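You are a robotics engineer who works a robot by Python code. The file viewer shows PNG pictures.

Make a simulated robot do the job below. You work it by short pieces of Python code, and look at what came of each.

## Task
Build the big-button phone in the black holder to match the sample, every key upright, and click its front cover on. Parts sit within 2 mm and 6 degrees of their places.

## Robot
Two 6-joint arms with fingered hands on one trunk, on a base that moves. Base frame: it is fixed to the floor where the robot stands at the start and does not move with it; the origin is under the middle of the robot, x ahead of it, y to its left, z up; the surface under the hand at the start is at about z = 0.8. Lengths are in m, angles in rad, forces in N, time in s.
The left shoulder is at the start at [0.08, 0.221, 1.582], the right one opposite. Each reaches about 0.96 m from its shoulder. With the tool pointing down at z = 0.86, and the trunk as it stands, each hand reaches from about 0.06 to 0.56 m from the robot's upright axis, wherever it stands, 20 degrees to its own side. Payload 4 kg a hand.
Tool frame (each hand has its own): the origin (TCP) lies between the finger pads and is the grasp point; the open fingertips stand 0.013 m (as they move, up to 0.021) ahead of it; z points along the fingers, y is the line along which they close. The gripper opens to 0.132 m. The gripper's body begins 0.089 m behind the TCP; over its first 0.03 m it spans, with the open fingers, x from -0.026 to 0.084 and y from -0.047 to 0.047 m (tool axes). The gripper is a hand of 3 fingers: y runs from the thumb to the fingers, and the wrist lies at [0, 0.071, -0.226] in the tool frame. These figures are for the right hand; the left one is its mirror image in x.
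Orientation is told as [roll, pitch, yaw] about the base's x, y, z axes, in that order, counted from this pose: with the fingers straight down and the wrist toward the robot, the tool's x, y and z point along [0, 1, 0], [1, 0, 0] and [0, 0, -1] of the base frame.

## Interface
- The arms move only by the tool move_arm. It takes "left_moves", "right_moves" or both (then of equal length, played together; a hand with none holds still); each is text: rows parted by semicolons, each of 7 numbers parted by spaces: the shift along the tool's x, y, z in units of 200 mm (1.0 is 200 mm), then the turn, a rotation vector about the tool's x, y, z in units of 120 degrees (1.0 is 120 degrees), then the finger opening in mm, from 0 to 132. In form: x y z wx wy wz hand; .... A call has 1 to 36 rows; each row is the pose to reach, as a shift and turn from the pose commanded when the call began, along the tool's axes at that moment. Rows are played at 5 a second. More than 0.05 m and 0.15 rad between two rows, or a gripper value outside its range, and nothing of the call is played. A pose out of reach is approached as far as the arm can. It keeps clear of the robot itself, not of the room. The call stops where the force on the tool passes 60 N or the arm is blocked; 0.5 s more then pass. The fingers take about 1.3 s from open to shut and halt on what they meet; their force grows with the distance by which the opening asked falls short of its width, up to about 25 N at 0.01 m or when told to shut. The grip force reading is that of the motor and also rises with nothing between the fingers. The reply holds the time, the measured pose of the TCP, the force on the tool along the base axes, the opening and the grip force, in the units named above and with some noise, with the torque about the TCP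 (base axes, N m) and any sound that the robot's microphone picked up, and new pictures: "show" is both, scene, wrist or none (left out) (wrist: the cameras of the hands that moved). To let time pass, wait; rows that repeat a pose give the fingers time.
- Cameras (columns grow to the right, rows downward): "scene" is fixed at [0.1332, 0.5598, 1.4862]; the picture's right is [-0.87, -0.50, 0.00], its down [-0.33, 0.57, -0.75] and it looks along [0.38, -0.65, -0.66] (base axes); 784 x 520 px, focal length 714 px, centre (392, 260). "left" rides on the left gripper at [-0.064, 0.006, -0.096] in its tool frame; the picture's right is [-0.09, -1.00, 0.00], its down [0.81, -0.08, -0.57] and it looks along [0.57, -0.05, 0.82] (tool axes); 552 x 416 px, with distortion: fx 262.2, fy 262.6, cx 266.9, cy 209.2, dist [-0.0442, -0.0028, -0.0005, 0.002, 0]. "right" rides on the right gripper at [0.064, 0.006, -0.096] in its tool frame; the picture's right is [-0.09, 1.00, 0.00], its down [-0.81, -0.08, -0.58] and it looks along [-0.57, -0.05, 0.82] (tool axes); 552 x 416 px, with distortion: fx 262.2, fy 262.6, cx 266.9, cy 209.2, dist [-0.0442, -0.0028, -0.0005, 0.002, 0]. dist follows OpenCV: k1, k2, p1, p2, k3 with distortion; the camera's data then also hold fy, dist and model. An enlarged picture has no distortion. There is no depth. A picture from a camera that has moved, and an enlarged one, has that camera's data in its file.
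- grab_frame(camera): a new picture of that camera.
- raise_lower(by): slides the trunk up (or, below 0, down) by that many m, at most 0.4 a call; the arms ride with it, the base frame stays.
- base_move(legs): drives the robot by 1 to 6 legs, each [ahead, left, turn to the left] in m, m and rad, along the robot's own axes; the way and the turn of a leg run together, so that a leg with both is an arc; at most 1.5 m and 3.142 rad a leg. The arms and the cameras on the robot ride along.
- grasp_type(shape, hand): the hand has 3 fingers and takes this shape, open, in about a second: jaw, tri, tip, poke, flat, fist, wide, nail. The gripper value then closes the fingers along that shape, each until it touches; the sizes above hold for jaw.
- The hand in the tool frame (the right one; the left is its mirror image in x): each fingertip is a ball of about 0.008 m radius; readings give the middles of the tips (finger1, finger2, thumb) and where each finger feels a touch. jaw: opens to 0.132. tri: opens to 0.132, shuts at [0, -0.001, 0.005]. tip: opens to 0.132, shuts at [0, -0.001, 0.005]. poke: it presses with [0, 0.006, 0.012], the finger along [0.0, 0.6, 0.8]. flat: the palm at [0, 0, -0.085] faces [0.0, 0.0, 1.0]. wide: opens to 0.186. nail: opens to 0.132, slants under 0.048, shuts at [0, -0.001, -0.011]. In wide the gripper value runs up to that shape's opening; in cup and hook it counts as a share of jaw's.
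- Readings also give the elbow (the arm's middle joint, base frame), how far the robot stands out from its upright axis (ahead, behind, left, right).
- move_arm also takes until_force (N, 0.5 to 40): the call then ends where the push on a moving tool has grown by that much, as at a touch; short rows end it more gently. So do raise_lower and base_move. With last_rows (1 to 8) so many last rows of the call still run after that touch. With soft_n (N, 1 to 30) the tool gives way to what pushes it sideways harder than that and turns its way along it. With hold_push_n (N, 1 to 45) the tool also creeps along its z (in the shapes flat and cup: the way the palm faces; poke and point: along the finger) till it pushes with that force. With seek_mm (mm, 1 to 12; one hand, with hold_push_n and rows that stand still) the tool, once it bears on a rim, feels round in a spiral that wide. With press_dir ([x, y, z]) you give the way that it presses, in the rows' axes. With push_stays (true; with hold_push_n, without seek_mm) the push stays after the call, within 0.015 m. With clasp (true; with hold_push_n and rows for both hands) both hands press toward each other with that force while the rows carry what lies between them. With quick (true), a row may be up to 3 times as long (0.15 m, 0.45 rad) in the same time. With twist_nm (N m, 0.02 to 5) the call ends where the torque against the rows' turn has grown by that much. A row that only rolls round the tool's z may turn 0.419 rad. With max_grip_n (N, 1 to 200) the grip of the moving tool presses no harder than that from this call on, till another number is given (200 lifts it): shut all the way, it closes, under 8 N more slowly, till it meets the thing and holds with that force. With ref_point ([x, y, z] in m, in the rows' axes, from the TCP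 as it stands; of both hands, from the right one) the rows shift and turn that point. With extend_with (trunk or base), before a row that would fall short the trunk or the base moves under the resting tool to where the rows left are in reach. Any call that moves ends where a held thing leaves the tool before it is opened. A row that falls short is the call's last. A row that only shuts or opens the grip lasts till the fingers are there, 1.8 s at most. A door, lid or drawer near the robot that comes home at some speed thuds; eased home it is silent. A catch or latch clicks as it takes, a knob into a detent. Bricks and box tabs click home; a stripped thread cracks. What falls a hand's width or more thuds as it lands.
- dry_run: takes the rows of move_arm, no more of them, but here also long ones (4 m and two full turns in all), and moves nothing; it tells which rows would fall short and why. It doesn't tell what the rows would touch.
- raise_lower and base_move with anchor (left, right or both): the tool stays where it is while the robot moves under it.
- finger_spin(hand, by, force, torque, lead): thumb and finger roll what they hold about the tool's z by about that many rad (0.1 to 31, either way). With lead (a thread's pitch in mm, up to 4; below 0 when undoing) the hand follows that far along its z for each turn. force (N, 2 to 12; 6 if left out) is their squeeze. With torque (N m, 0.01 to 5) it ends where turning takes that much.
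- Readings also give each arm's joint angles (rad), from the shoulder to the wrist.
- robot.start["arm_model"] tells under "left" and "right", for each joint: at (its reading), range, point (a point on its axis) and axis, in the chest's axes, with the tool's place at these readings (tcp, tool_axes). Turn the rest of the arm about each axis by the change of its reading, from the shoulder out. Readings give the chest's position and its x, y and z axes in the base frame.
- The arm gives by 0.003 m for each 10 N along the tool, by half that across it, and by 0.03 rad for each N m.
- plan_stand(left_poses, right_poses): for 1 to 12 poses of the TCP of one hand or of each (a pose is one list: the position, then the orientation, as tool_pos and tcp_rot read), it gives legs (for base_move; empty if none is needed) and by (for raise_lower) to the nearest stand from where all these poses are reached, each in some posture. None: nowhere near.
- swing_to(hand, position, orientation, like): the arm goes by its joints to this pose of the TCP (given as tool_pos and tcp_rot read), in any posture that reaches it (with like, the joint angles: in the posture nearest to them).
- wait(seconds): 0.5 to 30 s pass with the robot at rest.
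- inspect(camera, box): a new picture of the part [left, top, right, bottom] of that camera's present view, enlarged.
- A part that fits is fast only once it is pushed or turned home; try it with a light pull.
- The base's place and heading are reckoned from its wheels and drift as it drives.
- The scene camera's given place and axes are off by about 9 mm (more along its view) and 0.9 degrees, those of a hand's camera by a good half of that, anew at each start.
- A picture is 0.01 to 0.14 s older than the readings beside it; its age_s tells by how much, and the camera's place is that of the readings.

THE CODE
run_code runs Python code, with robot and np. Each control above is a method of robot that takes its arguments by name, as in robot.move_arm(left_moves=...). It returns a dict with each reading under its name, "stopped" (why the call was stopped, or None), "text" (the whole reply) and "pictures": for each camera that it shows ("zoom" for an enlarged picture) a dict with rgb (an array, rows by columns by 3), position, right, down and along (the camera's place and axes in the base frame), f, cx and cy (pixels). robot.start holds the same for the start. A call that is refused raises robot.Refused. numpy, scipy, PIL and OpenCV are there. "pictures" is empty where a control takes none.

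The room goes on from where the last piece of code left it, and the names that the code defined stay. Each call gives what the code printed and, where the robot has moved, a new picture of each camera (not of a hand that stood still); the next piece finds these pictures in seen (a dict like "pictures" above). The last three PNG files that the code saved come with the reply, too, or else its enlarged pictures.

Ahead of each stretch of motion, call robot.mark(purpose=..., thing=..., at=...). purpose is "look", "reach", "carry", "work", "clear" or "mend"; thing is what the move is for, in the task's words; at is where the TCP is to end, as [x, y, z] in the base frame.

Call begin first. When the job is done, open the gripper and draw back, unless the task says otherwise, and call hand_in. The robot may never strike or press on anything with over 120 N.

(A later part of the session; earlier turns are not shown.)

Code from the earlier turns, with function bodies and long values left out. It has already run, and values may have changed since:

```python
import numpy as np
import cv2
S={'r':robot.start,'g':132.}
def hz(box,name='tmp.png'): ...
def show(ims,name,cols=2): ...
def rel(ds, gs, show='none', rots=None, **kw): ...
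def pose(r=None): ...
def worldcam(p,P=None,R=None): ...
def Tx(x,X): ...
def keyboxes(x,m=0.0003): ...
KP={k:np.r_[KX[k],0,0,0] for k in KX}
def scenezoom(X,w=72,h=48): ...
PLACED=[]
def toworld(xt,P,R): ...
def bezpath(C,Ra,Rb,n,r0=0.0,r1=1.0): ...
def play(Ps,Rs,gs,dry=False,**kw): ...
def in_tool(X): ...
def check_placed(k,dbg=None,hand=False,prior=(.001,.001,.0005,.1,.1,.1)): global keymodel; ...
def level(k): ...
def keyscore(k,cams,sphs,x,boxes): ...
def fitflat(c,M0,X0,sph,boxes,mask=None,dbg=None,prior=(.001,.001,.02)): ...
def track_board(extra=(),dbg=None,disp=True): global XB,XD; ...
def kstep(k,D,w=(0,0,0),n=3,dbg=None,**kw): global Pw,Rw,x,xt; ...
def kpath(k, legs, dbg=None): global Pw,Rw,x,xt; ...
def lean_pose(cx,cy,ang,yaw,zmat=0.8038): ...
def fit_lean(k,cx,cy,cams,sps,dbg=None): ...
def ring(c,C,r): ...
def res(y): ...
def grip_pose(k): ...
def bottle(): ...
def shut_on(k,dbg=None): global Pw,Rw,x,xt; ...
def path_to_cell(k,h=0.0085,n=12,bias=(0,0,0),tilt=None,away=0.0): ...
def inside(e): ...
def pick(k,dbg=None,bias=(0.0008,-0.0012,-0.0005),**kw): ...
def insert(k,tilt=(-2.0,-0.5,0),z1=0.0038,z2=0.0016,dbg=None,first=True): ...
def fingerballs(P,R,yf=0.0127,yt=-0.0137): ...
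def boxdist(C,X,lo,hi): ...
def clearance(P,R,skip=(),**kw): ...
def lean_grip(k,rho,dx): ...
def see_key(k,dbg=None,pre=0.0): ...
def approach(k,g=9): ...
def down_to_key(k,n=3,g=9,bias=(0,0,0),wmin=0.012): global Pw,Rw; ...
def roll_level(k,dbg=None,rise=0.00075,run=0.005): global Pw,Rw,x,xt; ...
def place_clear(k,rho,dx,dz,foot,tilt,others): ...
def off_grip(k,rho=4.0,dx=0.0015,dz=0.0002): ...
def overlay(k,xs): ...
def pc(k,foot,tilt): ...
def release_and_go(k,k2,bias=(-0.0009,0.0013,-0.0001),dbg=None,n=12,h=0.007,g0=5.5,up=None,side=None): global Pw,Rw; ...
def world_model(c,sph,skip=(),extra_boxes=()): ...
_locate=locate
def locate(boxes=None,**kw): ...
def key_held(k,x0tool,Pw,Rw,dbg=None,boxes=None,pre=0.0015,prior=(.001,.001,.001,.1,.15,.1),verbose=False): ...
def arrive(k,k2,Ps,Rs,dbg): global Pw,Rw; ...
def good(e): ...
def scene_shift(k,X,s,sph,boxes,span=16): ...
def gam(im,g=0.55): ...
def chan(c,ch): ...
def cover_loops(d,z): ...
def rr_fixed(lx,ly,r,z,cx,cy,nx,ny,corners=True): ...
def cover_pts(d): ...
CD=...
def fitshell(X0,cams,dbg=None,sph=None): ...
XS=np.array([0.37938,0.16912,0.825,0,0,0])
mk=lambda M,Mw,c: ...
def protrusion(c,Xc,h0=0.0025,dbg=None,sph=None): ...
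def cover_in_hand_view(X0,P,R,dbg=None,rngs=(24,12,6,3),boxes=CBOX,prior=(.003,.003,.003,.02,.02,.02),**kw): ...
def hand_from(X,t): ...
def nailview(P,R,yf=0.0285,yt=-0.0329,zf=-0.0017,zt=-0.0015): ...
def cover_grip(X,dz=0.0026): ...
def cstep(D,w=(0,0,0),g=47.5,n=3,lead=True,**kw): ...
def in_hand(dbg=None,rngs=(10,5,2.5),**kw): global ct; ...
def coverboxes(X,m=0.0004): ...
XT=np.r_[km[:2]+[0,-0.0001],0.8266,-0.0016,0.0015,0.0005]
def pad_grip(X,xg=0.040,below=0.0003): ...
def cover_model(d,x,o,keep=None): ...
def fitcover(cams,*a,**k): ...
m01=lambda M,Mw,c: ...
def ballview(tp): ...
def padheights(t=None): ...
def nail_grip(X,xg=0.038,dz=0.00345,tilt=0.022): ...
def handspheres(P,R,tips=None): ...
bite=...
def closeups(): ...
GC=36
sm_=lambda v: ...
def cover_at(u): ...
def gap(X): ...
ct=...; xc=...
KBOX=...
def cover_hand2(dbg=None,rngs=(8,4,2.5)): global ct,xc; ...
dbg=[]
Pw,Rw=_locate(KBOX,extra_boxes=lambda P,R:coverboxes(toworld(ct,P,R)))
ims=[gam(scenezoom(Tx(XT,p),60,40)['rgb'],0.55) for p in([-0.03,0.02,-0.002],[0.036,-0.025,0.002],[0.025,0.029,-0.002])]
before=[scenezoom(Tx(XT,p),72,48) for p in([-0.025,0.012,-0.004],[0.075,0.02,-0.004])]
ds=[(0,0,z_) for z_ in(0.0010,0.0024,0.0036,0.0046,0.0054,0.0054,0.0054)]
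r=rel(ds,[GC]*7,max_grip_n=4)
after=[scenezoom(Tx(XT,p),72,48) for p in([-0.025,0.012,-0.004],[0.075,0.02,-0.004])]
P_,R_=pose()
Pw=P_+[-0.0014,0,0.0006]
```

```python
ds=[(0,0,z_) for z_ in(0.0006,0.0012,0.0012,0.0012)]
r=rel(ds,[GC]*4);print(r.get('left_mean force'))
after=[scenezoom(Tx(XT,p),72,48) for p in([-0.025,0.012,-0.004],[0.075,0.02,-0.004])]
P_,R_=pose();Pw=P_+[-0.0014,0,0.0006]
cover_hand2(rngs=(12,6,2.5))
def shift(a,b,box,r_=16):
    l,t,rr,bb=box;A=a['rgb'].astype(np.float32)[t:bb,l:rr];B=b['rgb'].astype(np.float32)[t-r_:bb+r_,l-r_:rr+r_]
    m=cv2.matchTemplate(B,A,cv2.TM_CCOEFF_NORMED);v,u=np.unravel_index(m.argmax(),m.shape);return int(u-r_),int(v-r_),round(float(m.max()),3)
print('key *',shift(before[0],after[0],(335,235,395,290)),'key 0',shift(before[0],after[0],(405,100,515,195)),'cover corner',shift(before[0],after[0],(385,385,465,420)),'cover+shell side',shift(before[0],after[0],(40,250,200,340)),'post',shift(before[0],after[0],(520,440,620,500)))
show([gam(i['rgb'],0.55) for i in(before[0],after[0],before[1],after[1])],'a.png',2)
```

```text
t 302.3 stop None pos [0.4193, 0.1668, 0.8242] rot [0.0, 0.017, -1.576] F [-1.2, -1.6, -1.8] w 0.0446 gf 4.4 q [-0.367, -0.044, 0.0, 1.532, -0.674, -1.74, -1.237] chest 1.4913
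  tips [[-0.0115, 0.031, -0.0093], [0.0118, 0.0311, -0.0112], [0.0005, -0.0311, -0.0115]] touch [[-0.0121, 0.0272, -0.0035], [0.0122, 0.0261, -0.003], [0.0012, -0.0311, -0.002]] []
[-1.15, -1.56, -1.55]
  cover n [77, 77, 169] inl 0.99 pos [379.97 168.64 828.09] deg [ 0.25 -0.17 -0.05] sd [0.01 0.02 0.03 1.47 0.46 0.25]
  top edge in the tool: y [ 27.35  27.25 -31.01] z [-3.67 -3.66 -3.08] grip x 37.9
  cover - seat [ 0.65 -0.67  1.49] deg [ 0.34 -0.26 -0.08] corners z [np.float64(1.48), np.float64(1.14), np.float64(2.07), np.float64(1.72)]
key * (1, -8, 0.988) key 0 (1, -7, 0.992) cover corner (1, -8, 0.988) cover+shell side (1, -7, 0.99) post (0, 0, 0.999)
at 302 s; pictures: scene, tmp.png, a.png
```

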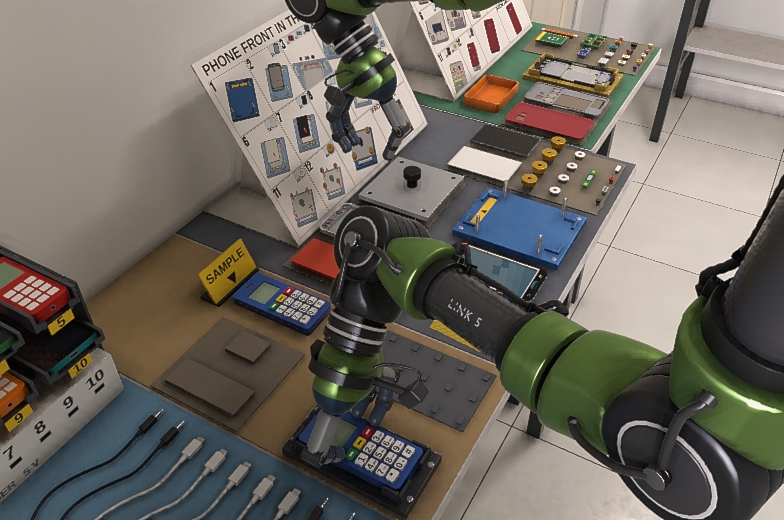

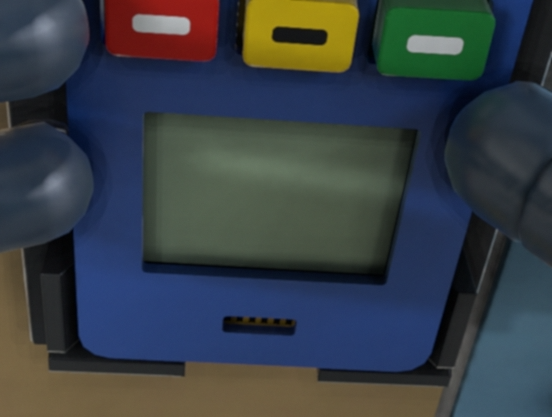

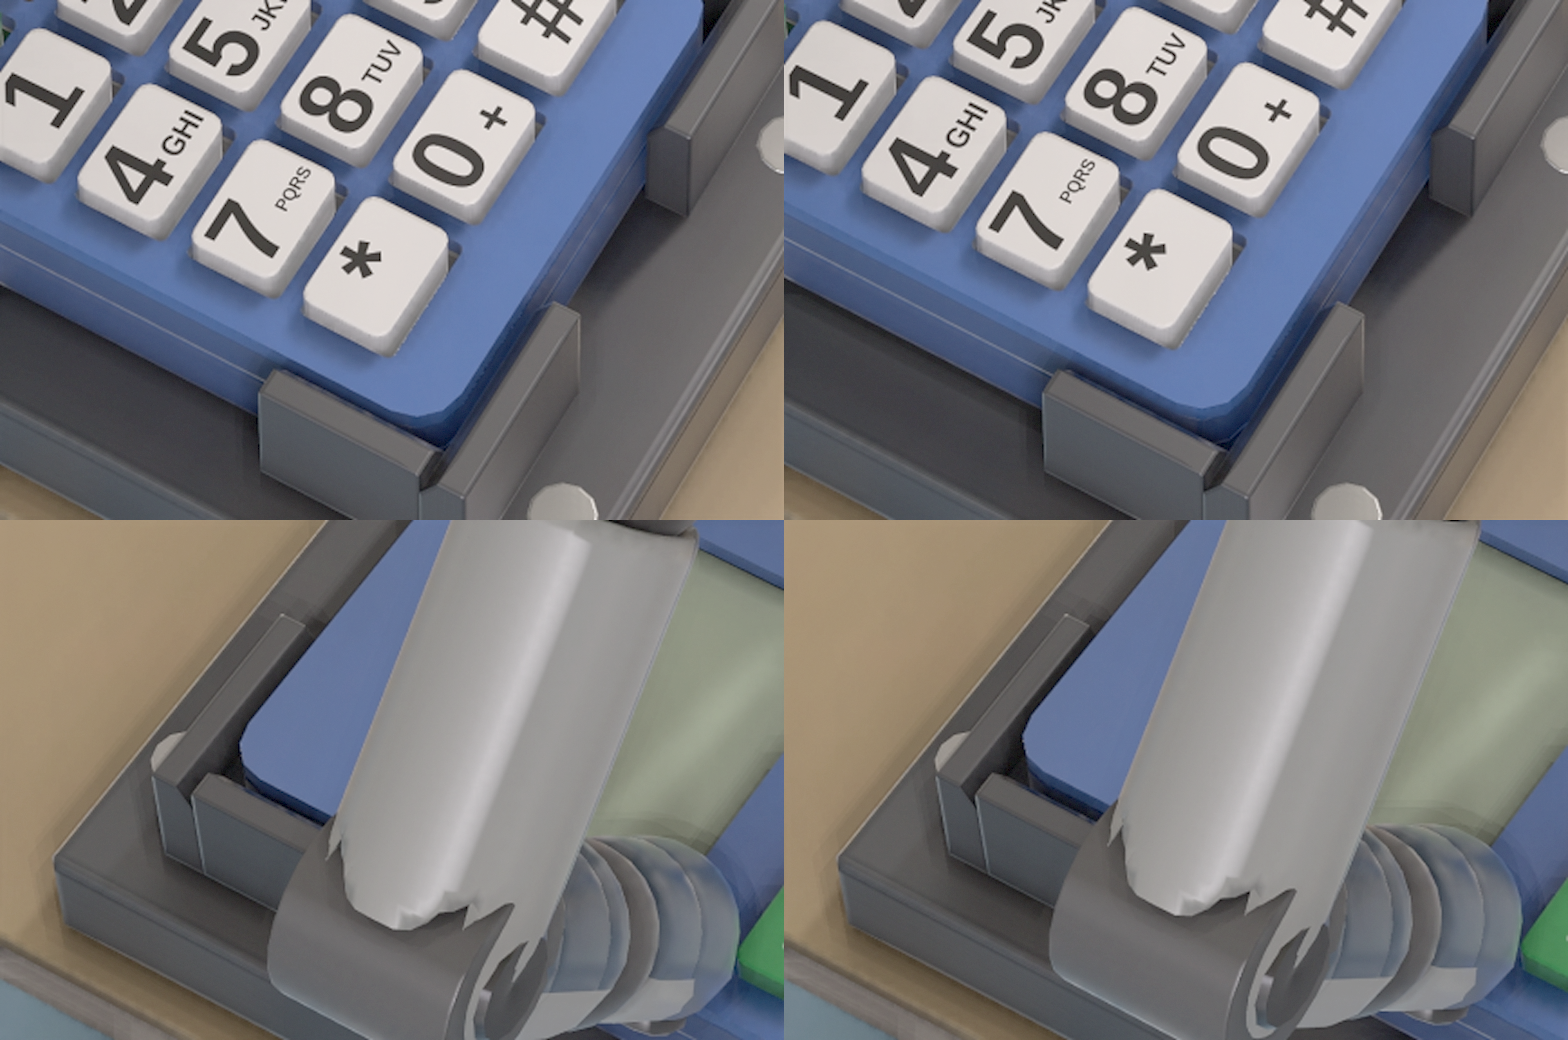

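```python
r=rel([(0,0,-0.0008),(0,0,-0.0017),(0,0,-0.0021),(0,0,-0.0021)],[GC]*4)
Pw,Rw=pose()
Pe=Pw+[0.0,-0.01,0.10]
Ps,Rs=bezpath([Pw,Pw+[0,0,0.05],Pe],Rw,Rw,8);gs=[47.8]*5+[70]*3
print(np.round([p[2] for p in Ps],3))
if play(Ps,Rs,gs,dry=True):
    robot.mark(purpose='clear',thing='front cover',at=[float(v) for v in Pe])
    r=play([Pw],[Rw],[47.8]);print(r.get('left_touch'))
    r=play(Ps,Rs,gs,max_grip_n=200);print(r.get('left_touch'),r.get('heard'));Pw=Pe
a=scenezoom(np.array([0.405,0.169,0.824]),165,110);b=scenezoom(np.array([0.628,0.0154,0.815]),130,86)
show([a,b,hz([200,0,360,120]),hz([190,70,350,190])],'a.png',2)
```

```text
t 303.2 stop None pos [0.418, 0.1654, 0.8236] rot [0.0, 0.017, -1.576] F [1.1, -0.5, 0.6] w 0.0446 gf 4.2 q [-0.368, -0.045, 0.0, 1.531, -0.672, -1.737, -1.236] chest 1.4913
  tips [[-0.0115, 0.031, -0.0093], [0.0118, 0.0311, -0.0112], [0.0005, -0.0311, -0.0115]] touch [[-0.012, 0.0273, -0.0023], [0.0116, 0.0272, -0.0031], [0.0011, -0.0309, -0.0022]] []
[0.826 0.834 0.851 0.874 0.897 0.913 0.921 0.924]
every row is in reach
t 303.7 stop None pos [0.4178, 0.1654, 0.8235] rot [0.0, 0.017, -1.575] F [-0.1, 0.2, 0.3] w 0.0453 gf 0.1 q [-0.368, -0.045, 0.0, 1.531, -0.672, -1.738, -1.236] chest 1.4913
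[[-0.0131, 0.0269, -0.0032], None, None]
t 305.6 stop None pos [0.418, 0.1575, 0.9222] rot [0.0, 0.017, -1.575] F [0.1, -1.3, 0.2] w 0.0697 gf 0.0 q [-0.393, -0.049, 0.0, 1.826, -0.724, -1.977, -1.41] chest 1.4913
None None
at 306 s; pictures: scene, left, tmp.png, a.png
```

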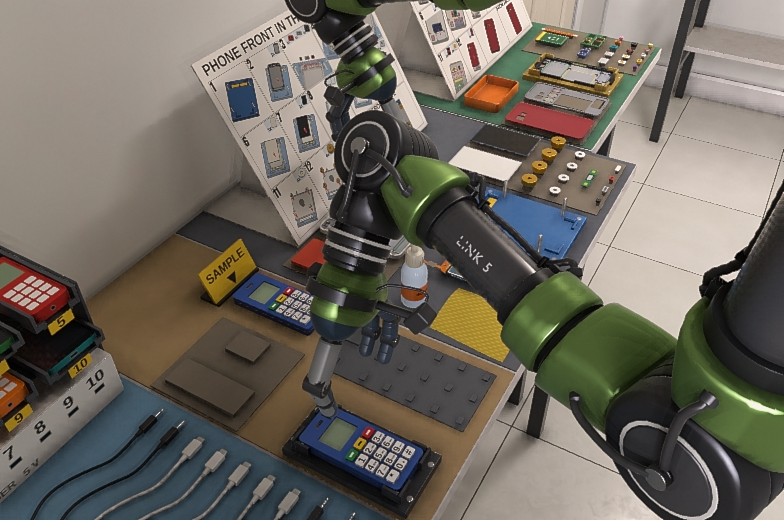

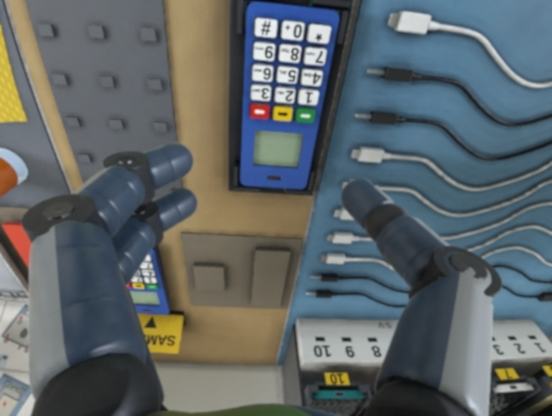

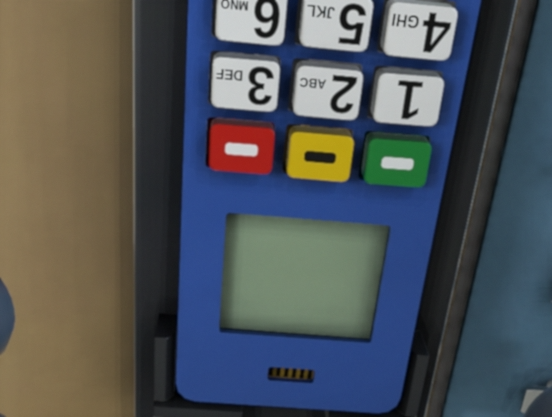

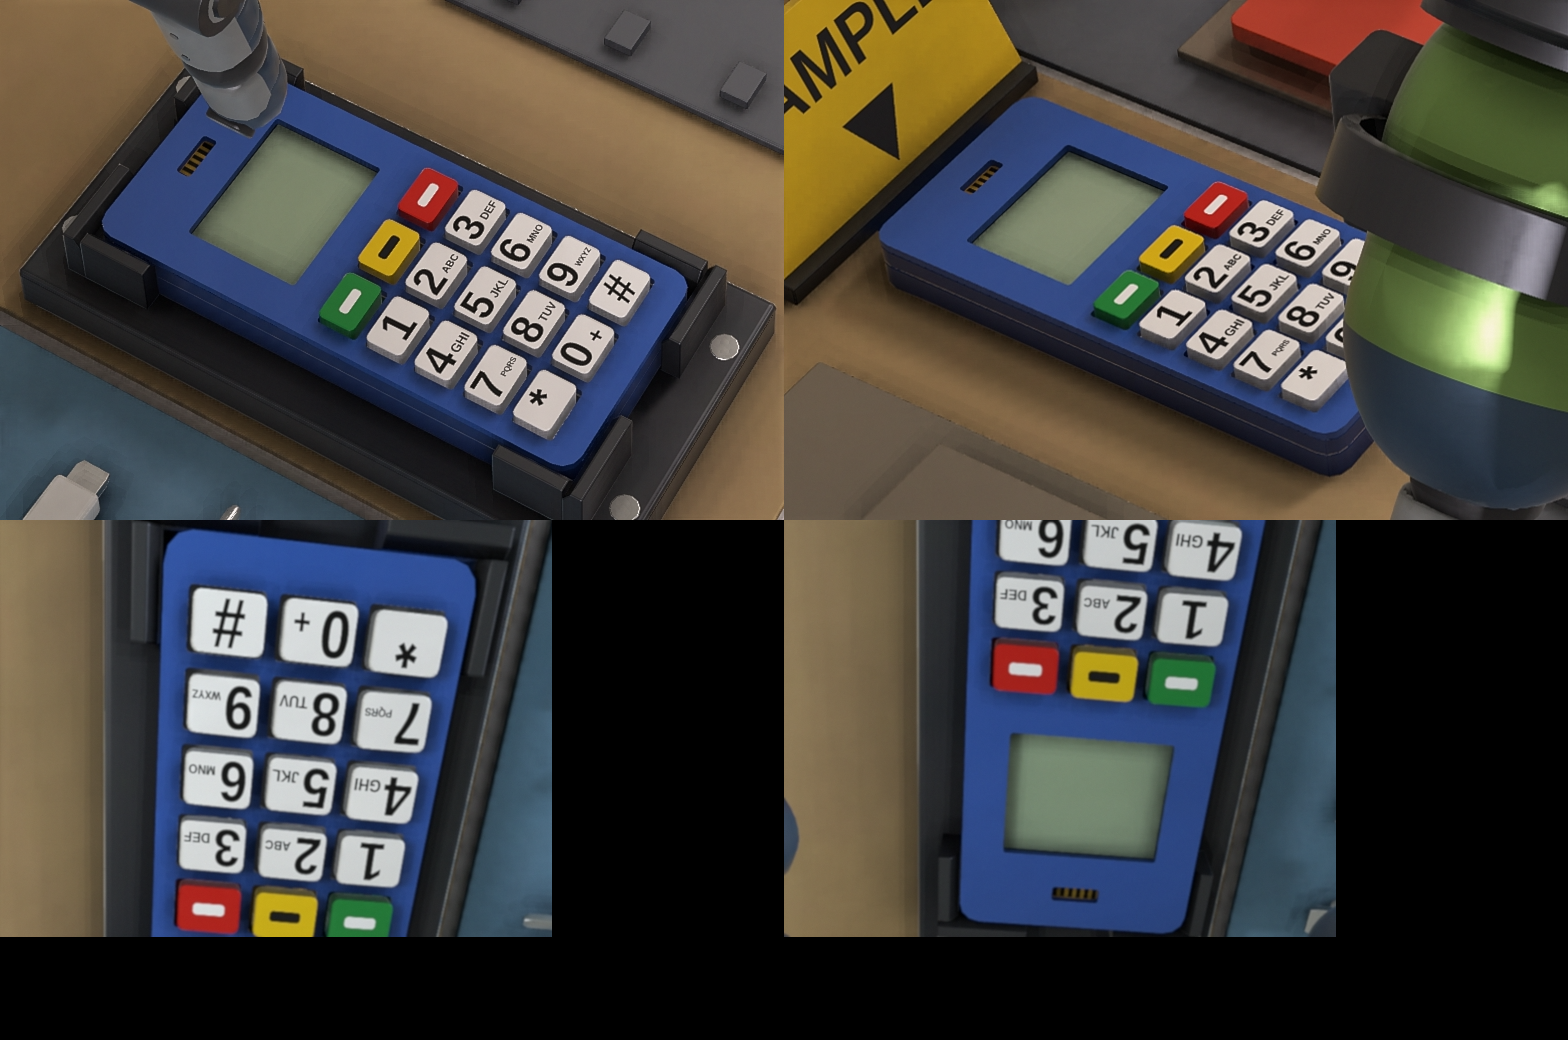

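```python
cams=[scenezoom(Tx(XT,[0.06,0,0]),105,70),scenezoom(Tx(XT,[-0.006,0,0]),114,76)]
P_,R_=pose();dbg=[]
sph=(np.array([P_+R_@t for t in np.array(S['r']['left_fingertips'])]+[P_+R_@[0,-0.055,-0.014]]),np.array([0.013]*4))
xf,_=fitcover(cams,XT+[0,0,0.0003,0,0,0],CD,idx=(0,1,5),sph=[sph]*2,mask=lambda M,Mw,c:(M['kind']<2)&((M['tag']==0)|(M['tag']>=20)),rngs=(12,6,2.5),dbg=dbg)
print('cover - shell place mm',((xf-XS)[:2]*1e3).round(2),'deg %.2f'%np.degrees(xf[5]))
protrusion(cams[1],xf)
Pw,Rw=P_,R_
for kk in PLACED:check_placed(kk)
show(dbg,'a.png',2)
```

```text
cover n [187, 177] inl 0.92 pos [379.15 169.01 826.9 ] deg [-0.09  0.09 -0.2 ] sd [0.01 0.01 0.29]
cover - shell place mm [-0.23 -0.11] deg -0.20
  keys above the cover mm [0.03 0.02 2.19] n 216
  placed 4 inl 0.91 top - seat [0.36 0.09 0.02] deg [ 0.  -0.1 -0.2]
  placed 7 inl 0.85 top - seat [ 0.23  0.02 -0.  ] deg [0.  0.1 1. ]
  placed 5 inl 0.78 top - seat [ 0.08  0.03 -0.07] deg [ 0.1 -0.3  0. ]
  placed G inl 0.99 top - seat [ 0.45 -0.18 -0.11] deg [-0.   0.2  0.5]
  placed 3 inl 0.72 top - seat [ 0.04 -0.17  0.06] deg [ 0.3 -0.1  0.2]
  placed 8 inl 0.78 top - seat [-0.01  0.04 -0.07] deg [0.2 0.1 0. ]
  placed * inl 1.00 top - seat [0.28 0.16 0.04] deg [ 0.2  0.  -0.3]
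  placed 1 inl 0.81 top - seat [0.3  0.01 0.08] deg [ 0.  -0.1  0.5]
  placed 9 inl 0.81 top - seat [ 0.26  0.12 -0.  ] deg [ 0.2  0.  -0.3]
  placed 2 inl 0.77 top - seat [ 0.35  0.   -0.01] deg [ 0.3 -0.1  0.1]
  placed Y inl 0.82 top - seat [ 0.38 -0.03  0.03] deg [ 0.3 -0.1 -0.2]
  placed 0 inl 0.95 top - seat [-0.    0.11 -0.08] deg [ 0.2 -0.1 -0.4]
  placed R inl 1.00 top - seat [ 0.16 -0.16 -0.11] deg [ 0.2 -0.   0.2]
  placed 6 inl 0.97 top - seat [ 0.28  0.05 -0.02] deg [ 0.2 -0.1 -0.2]
  placed # inl 0.83 top - seat [-0.12  0.12 -0.03] deg [ 0.4 -0.1 -0.1]
at 306 s; pictures: tmp.png, a.png
```

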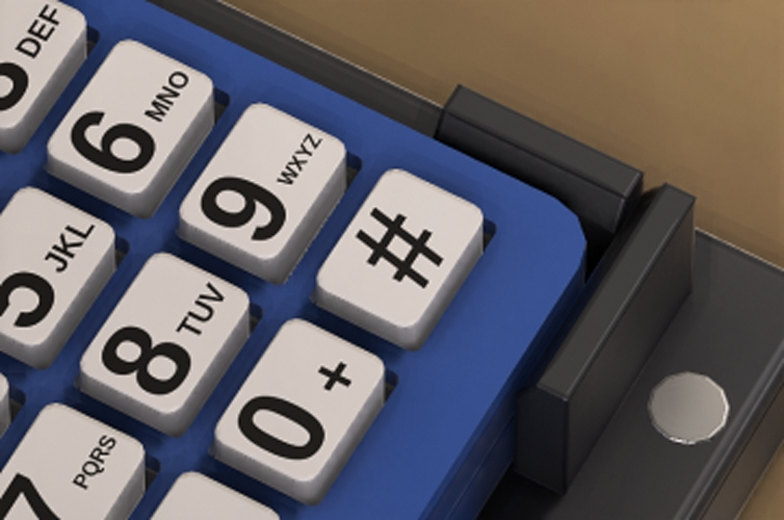

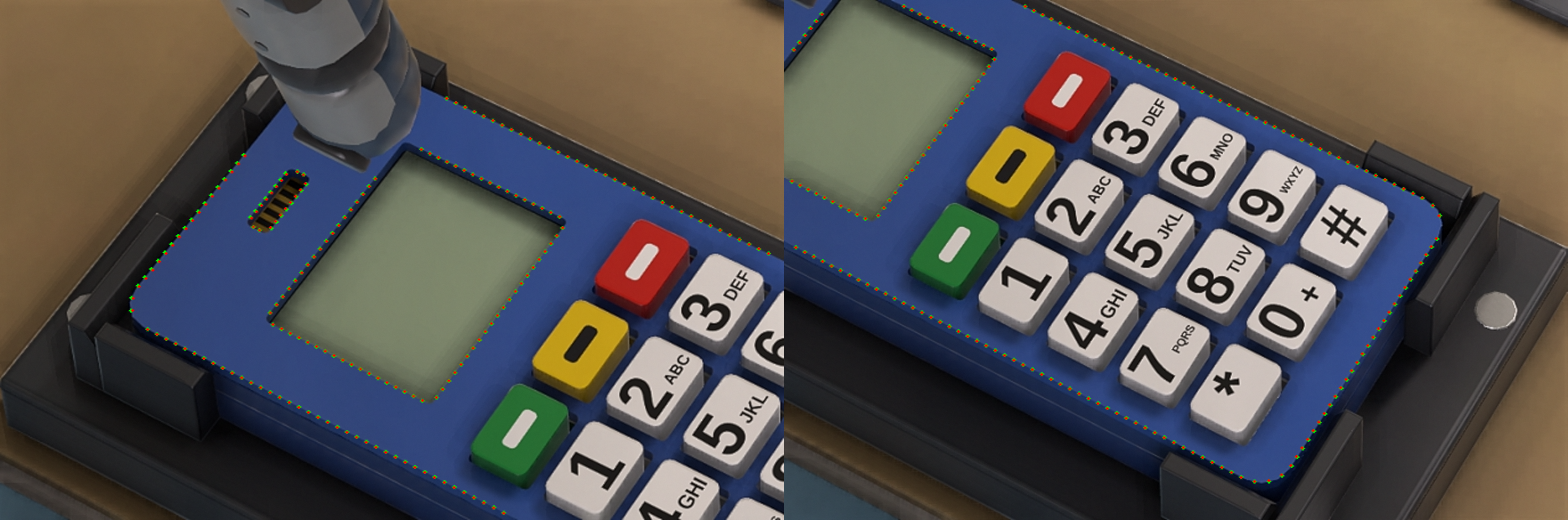

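Request:
hand_in()

```text
Handed in.
```

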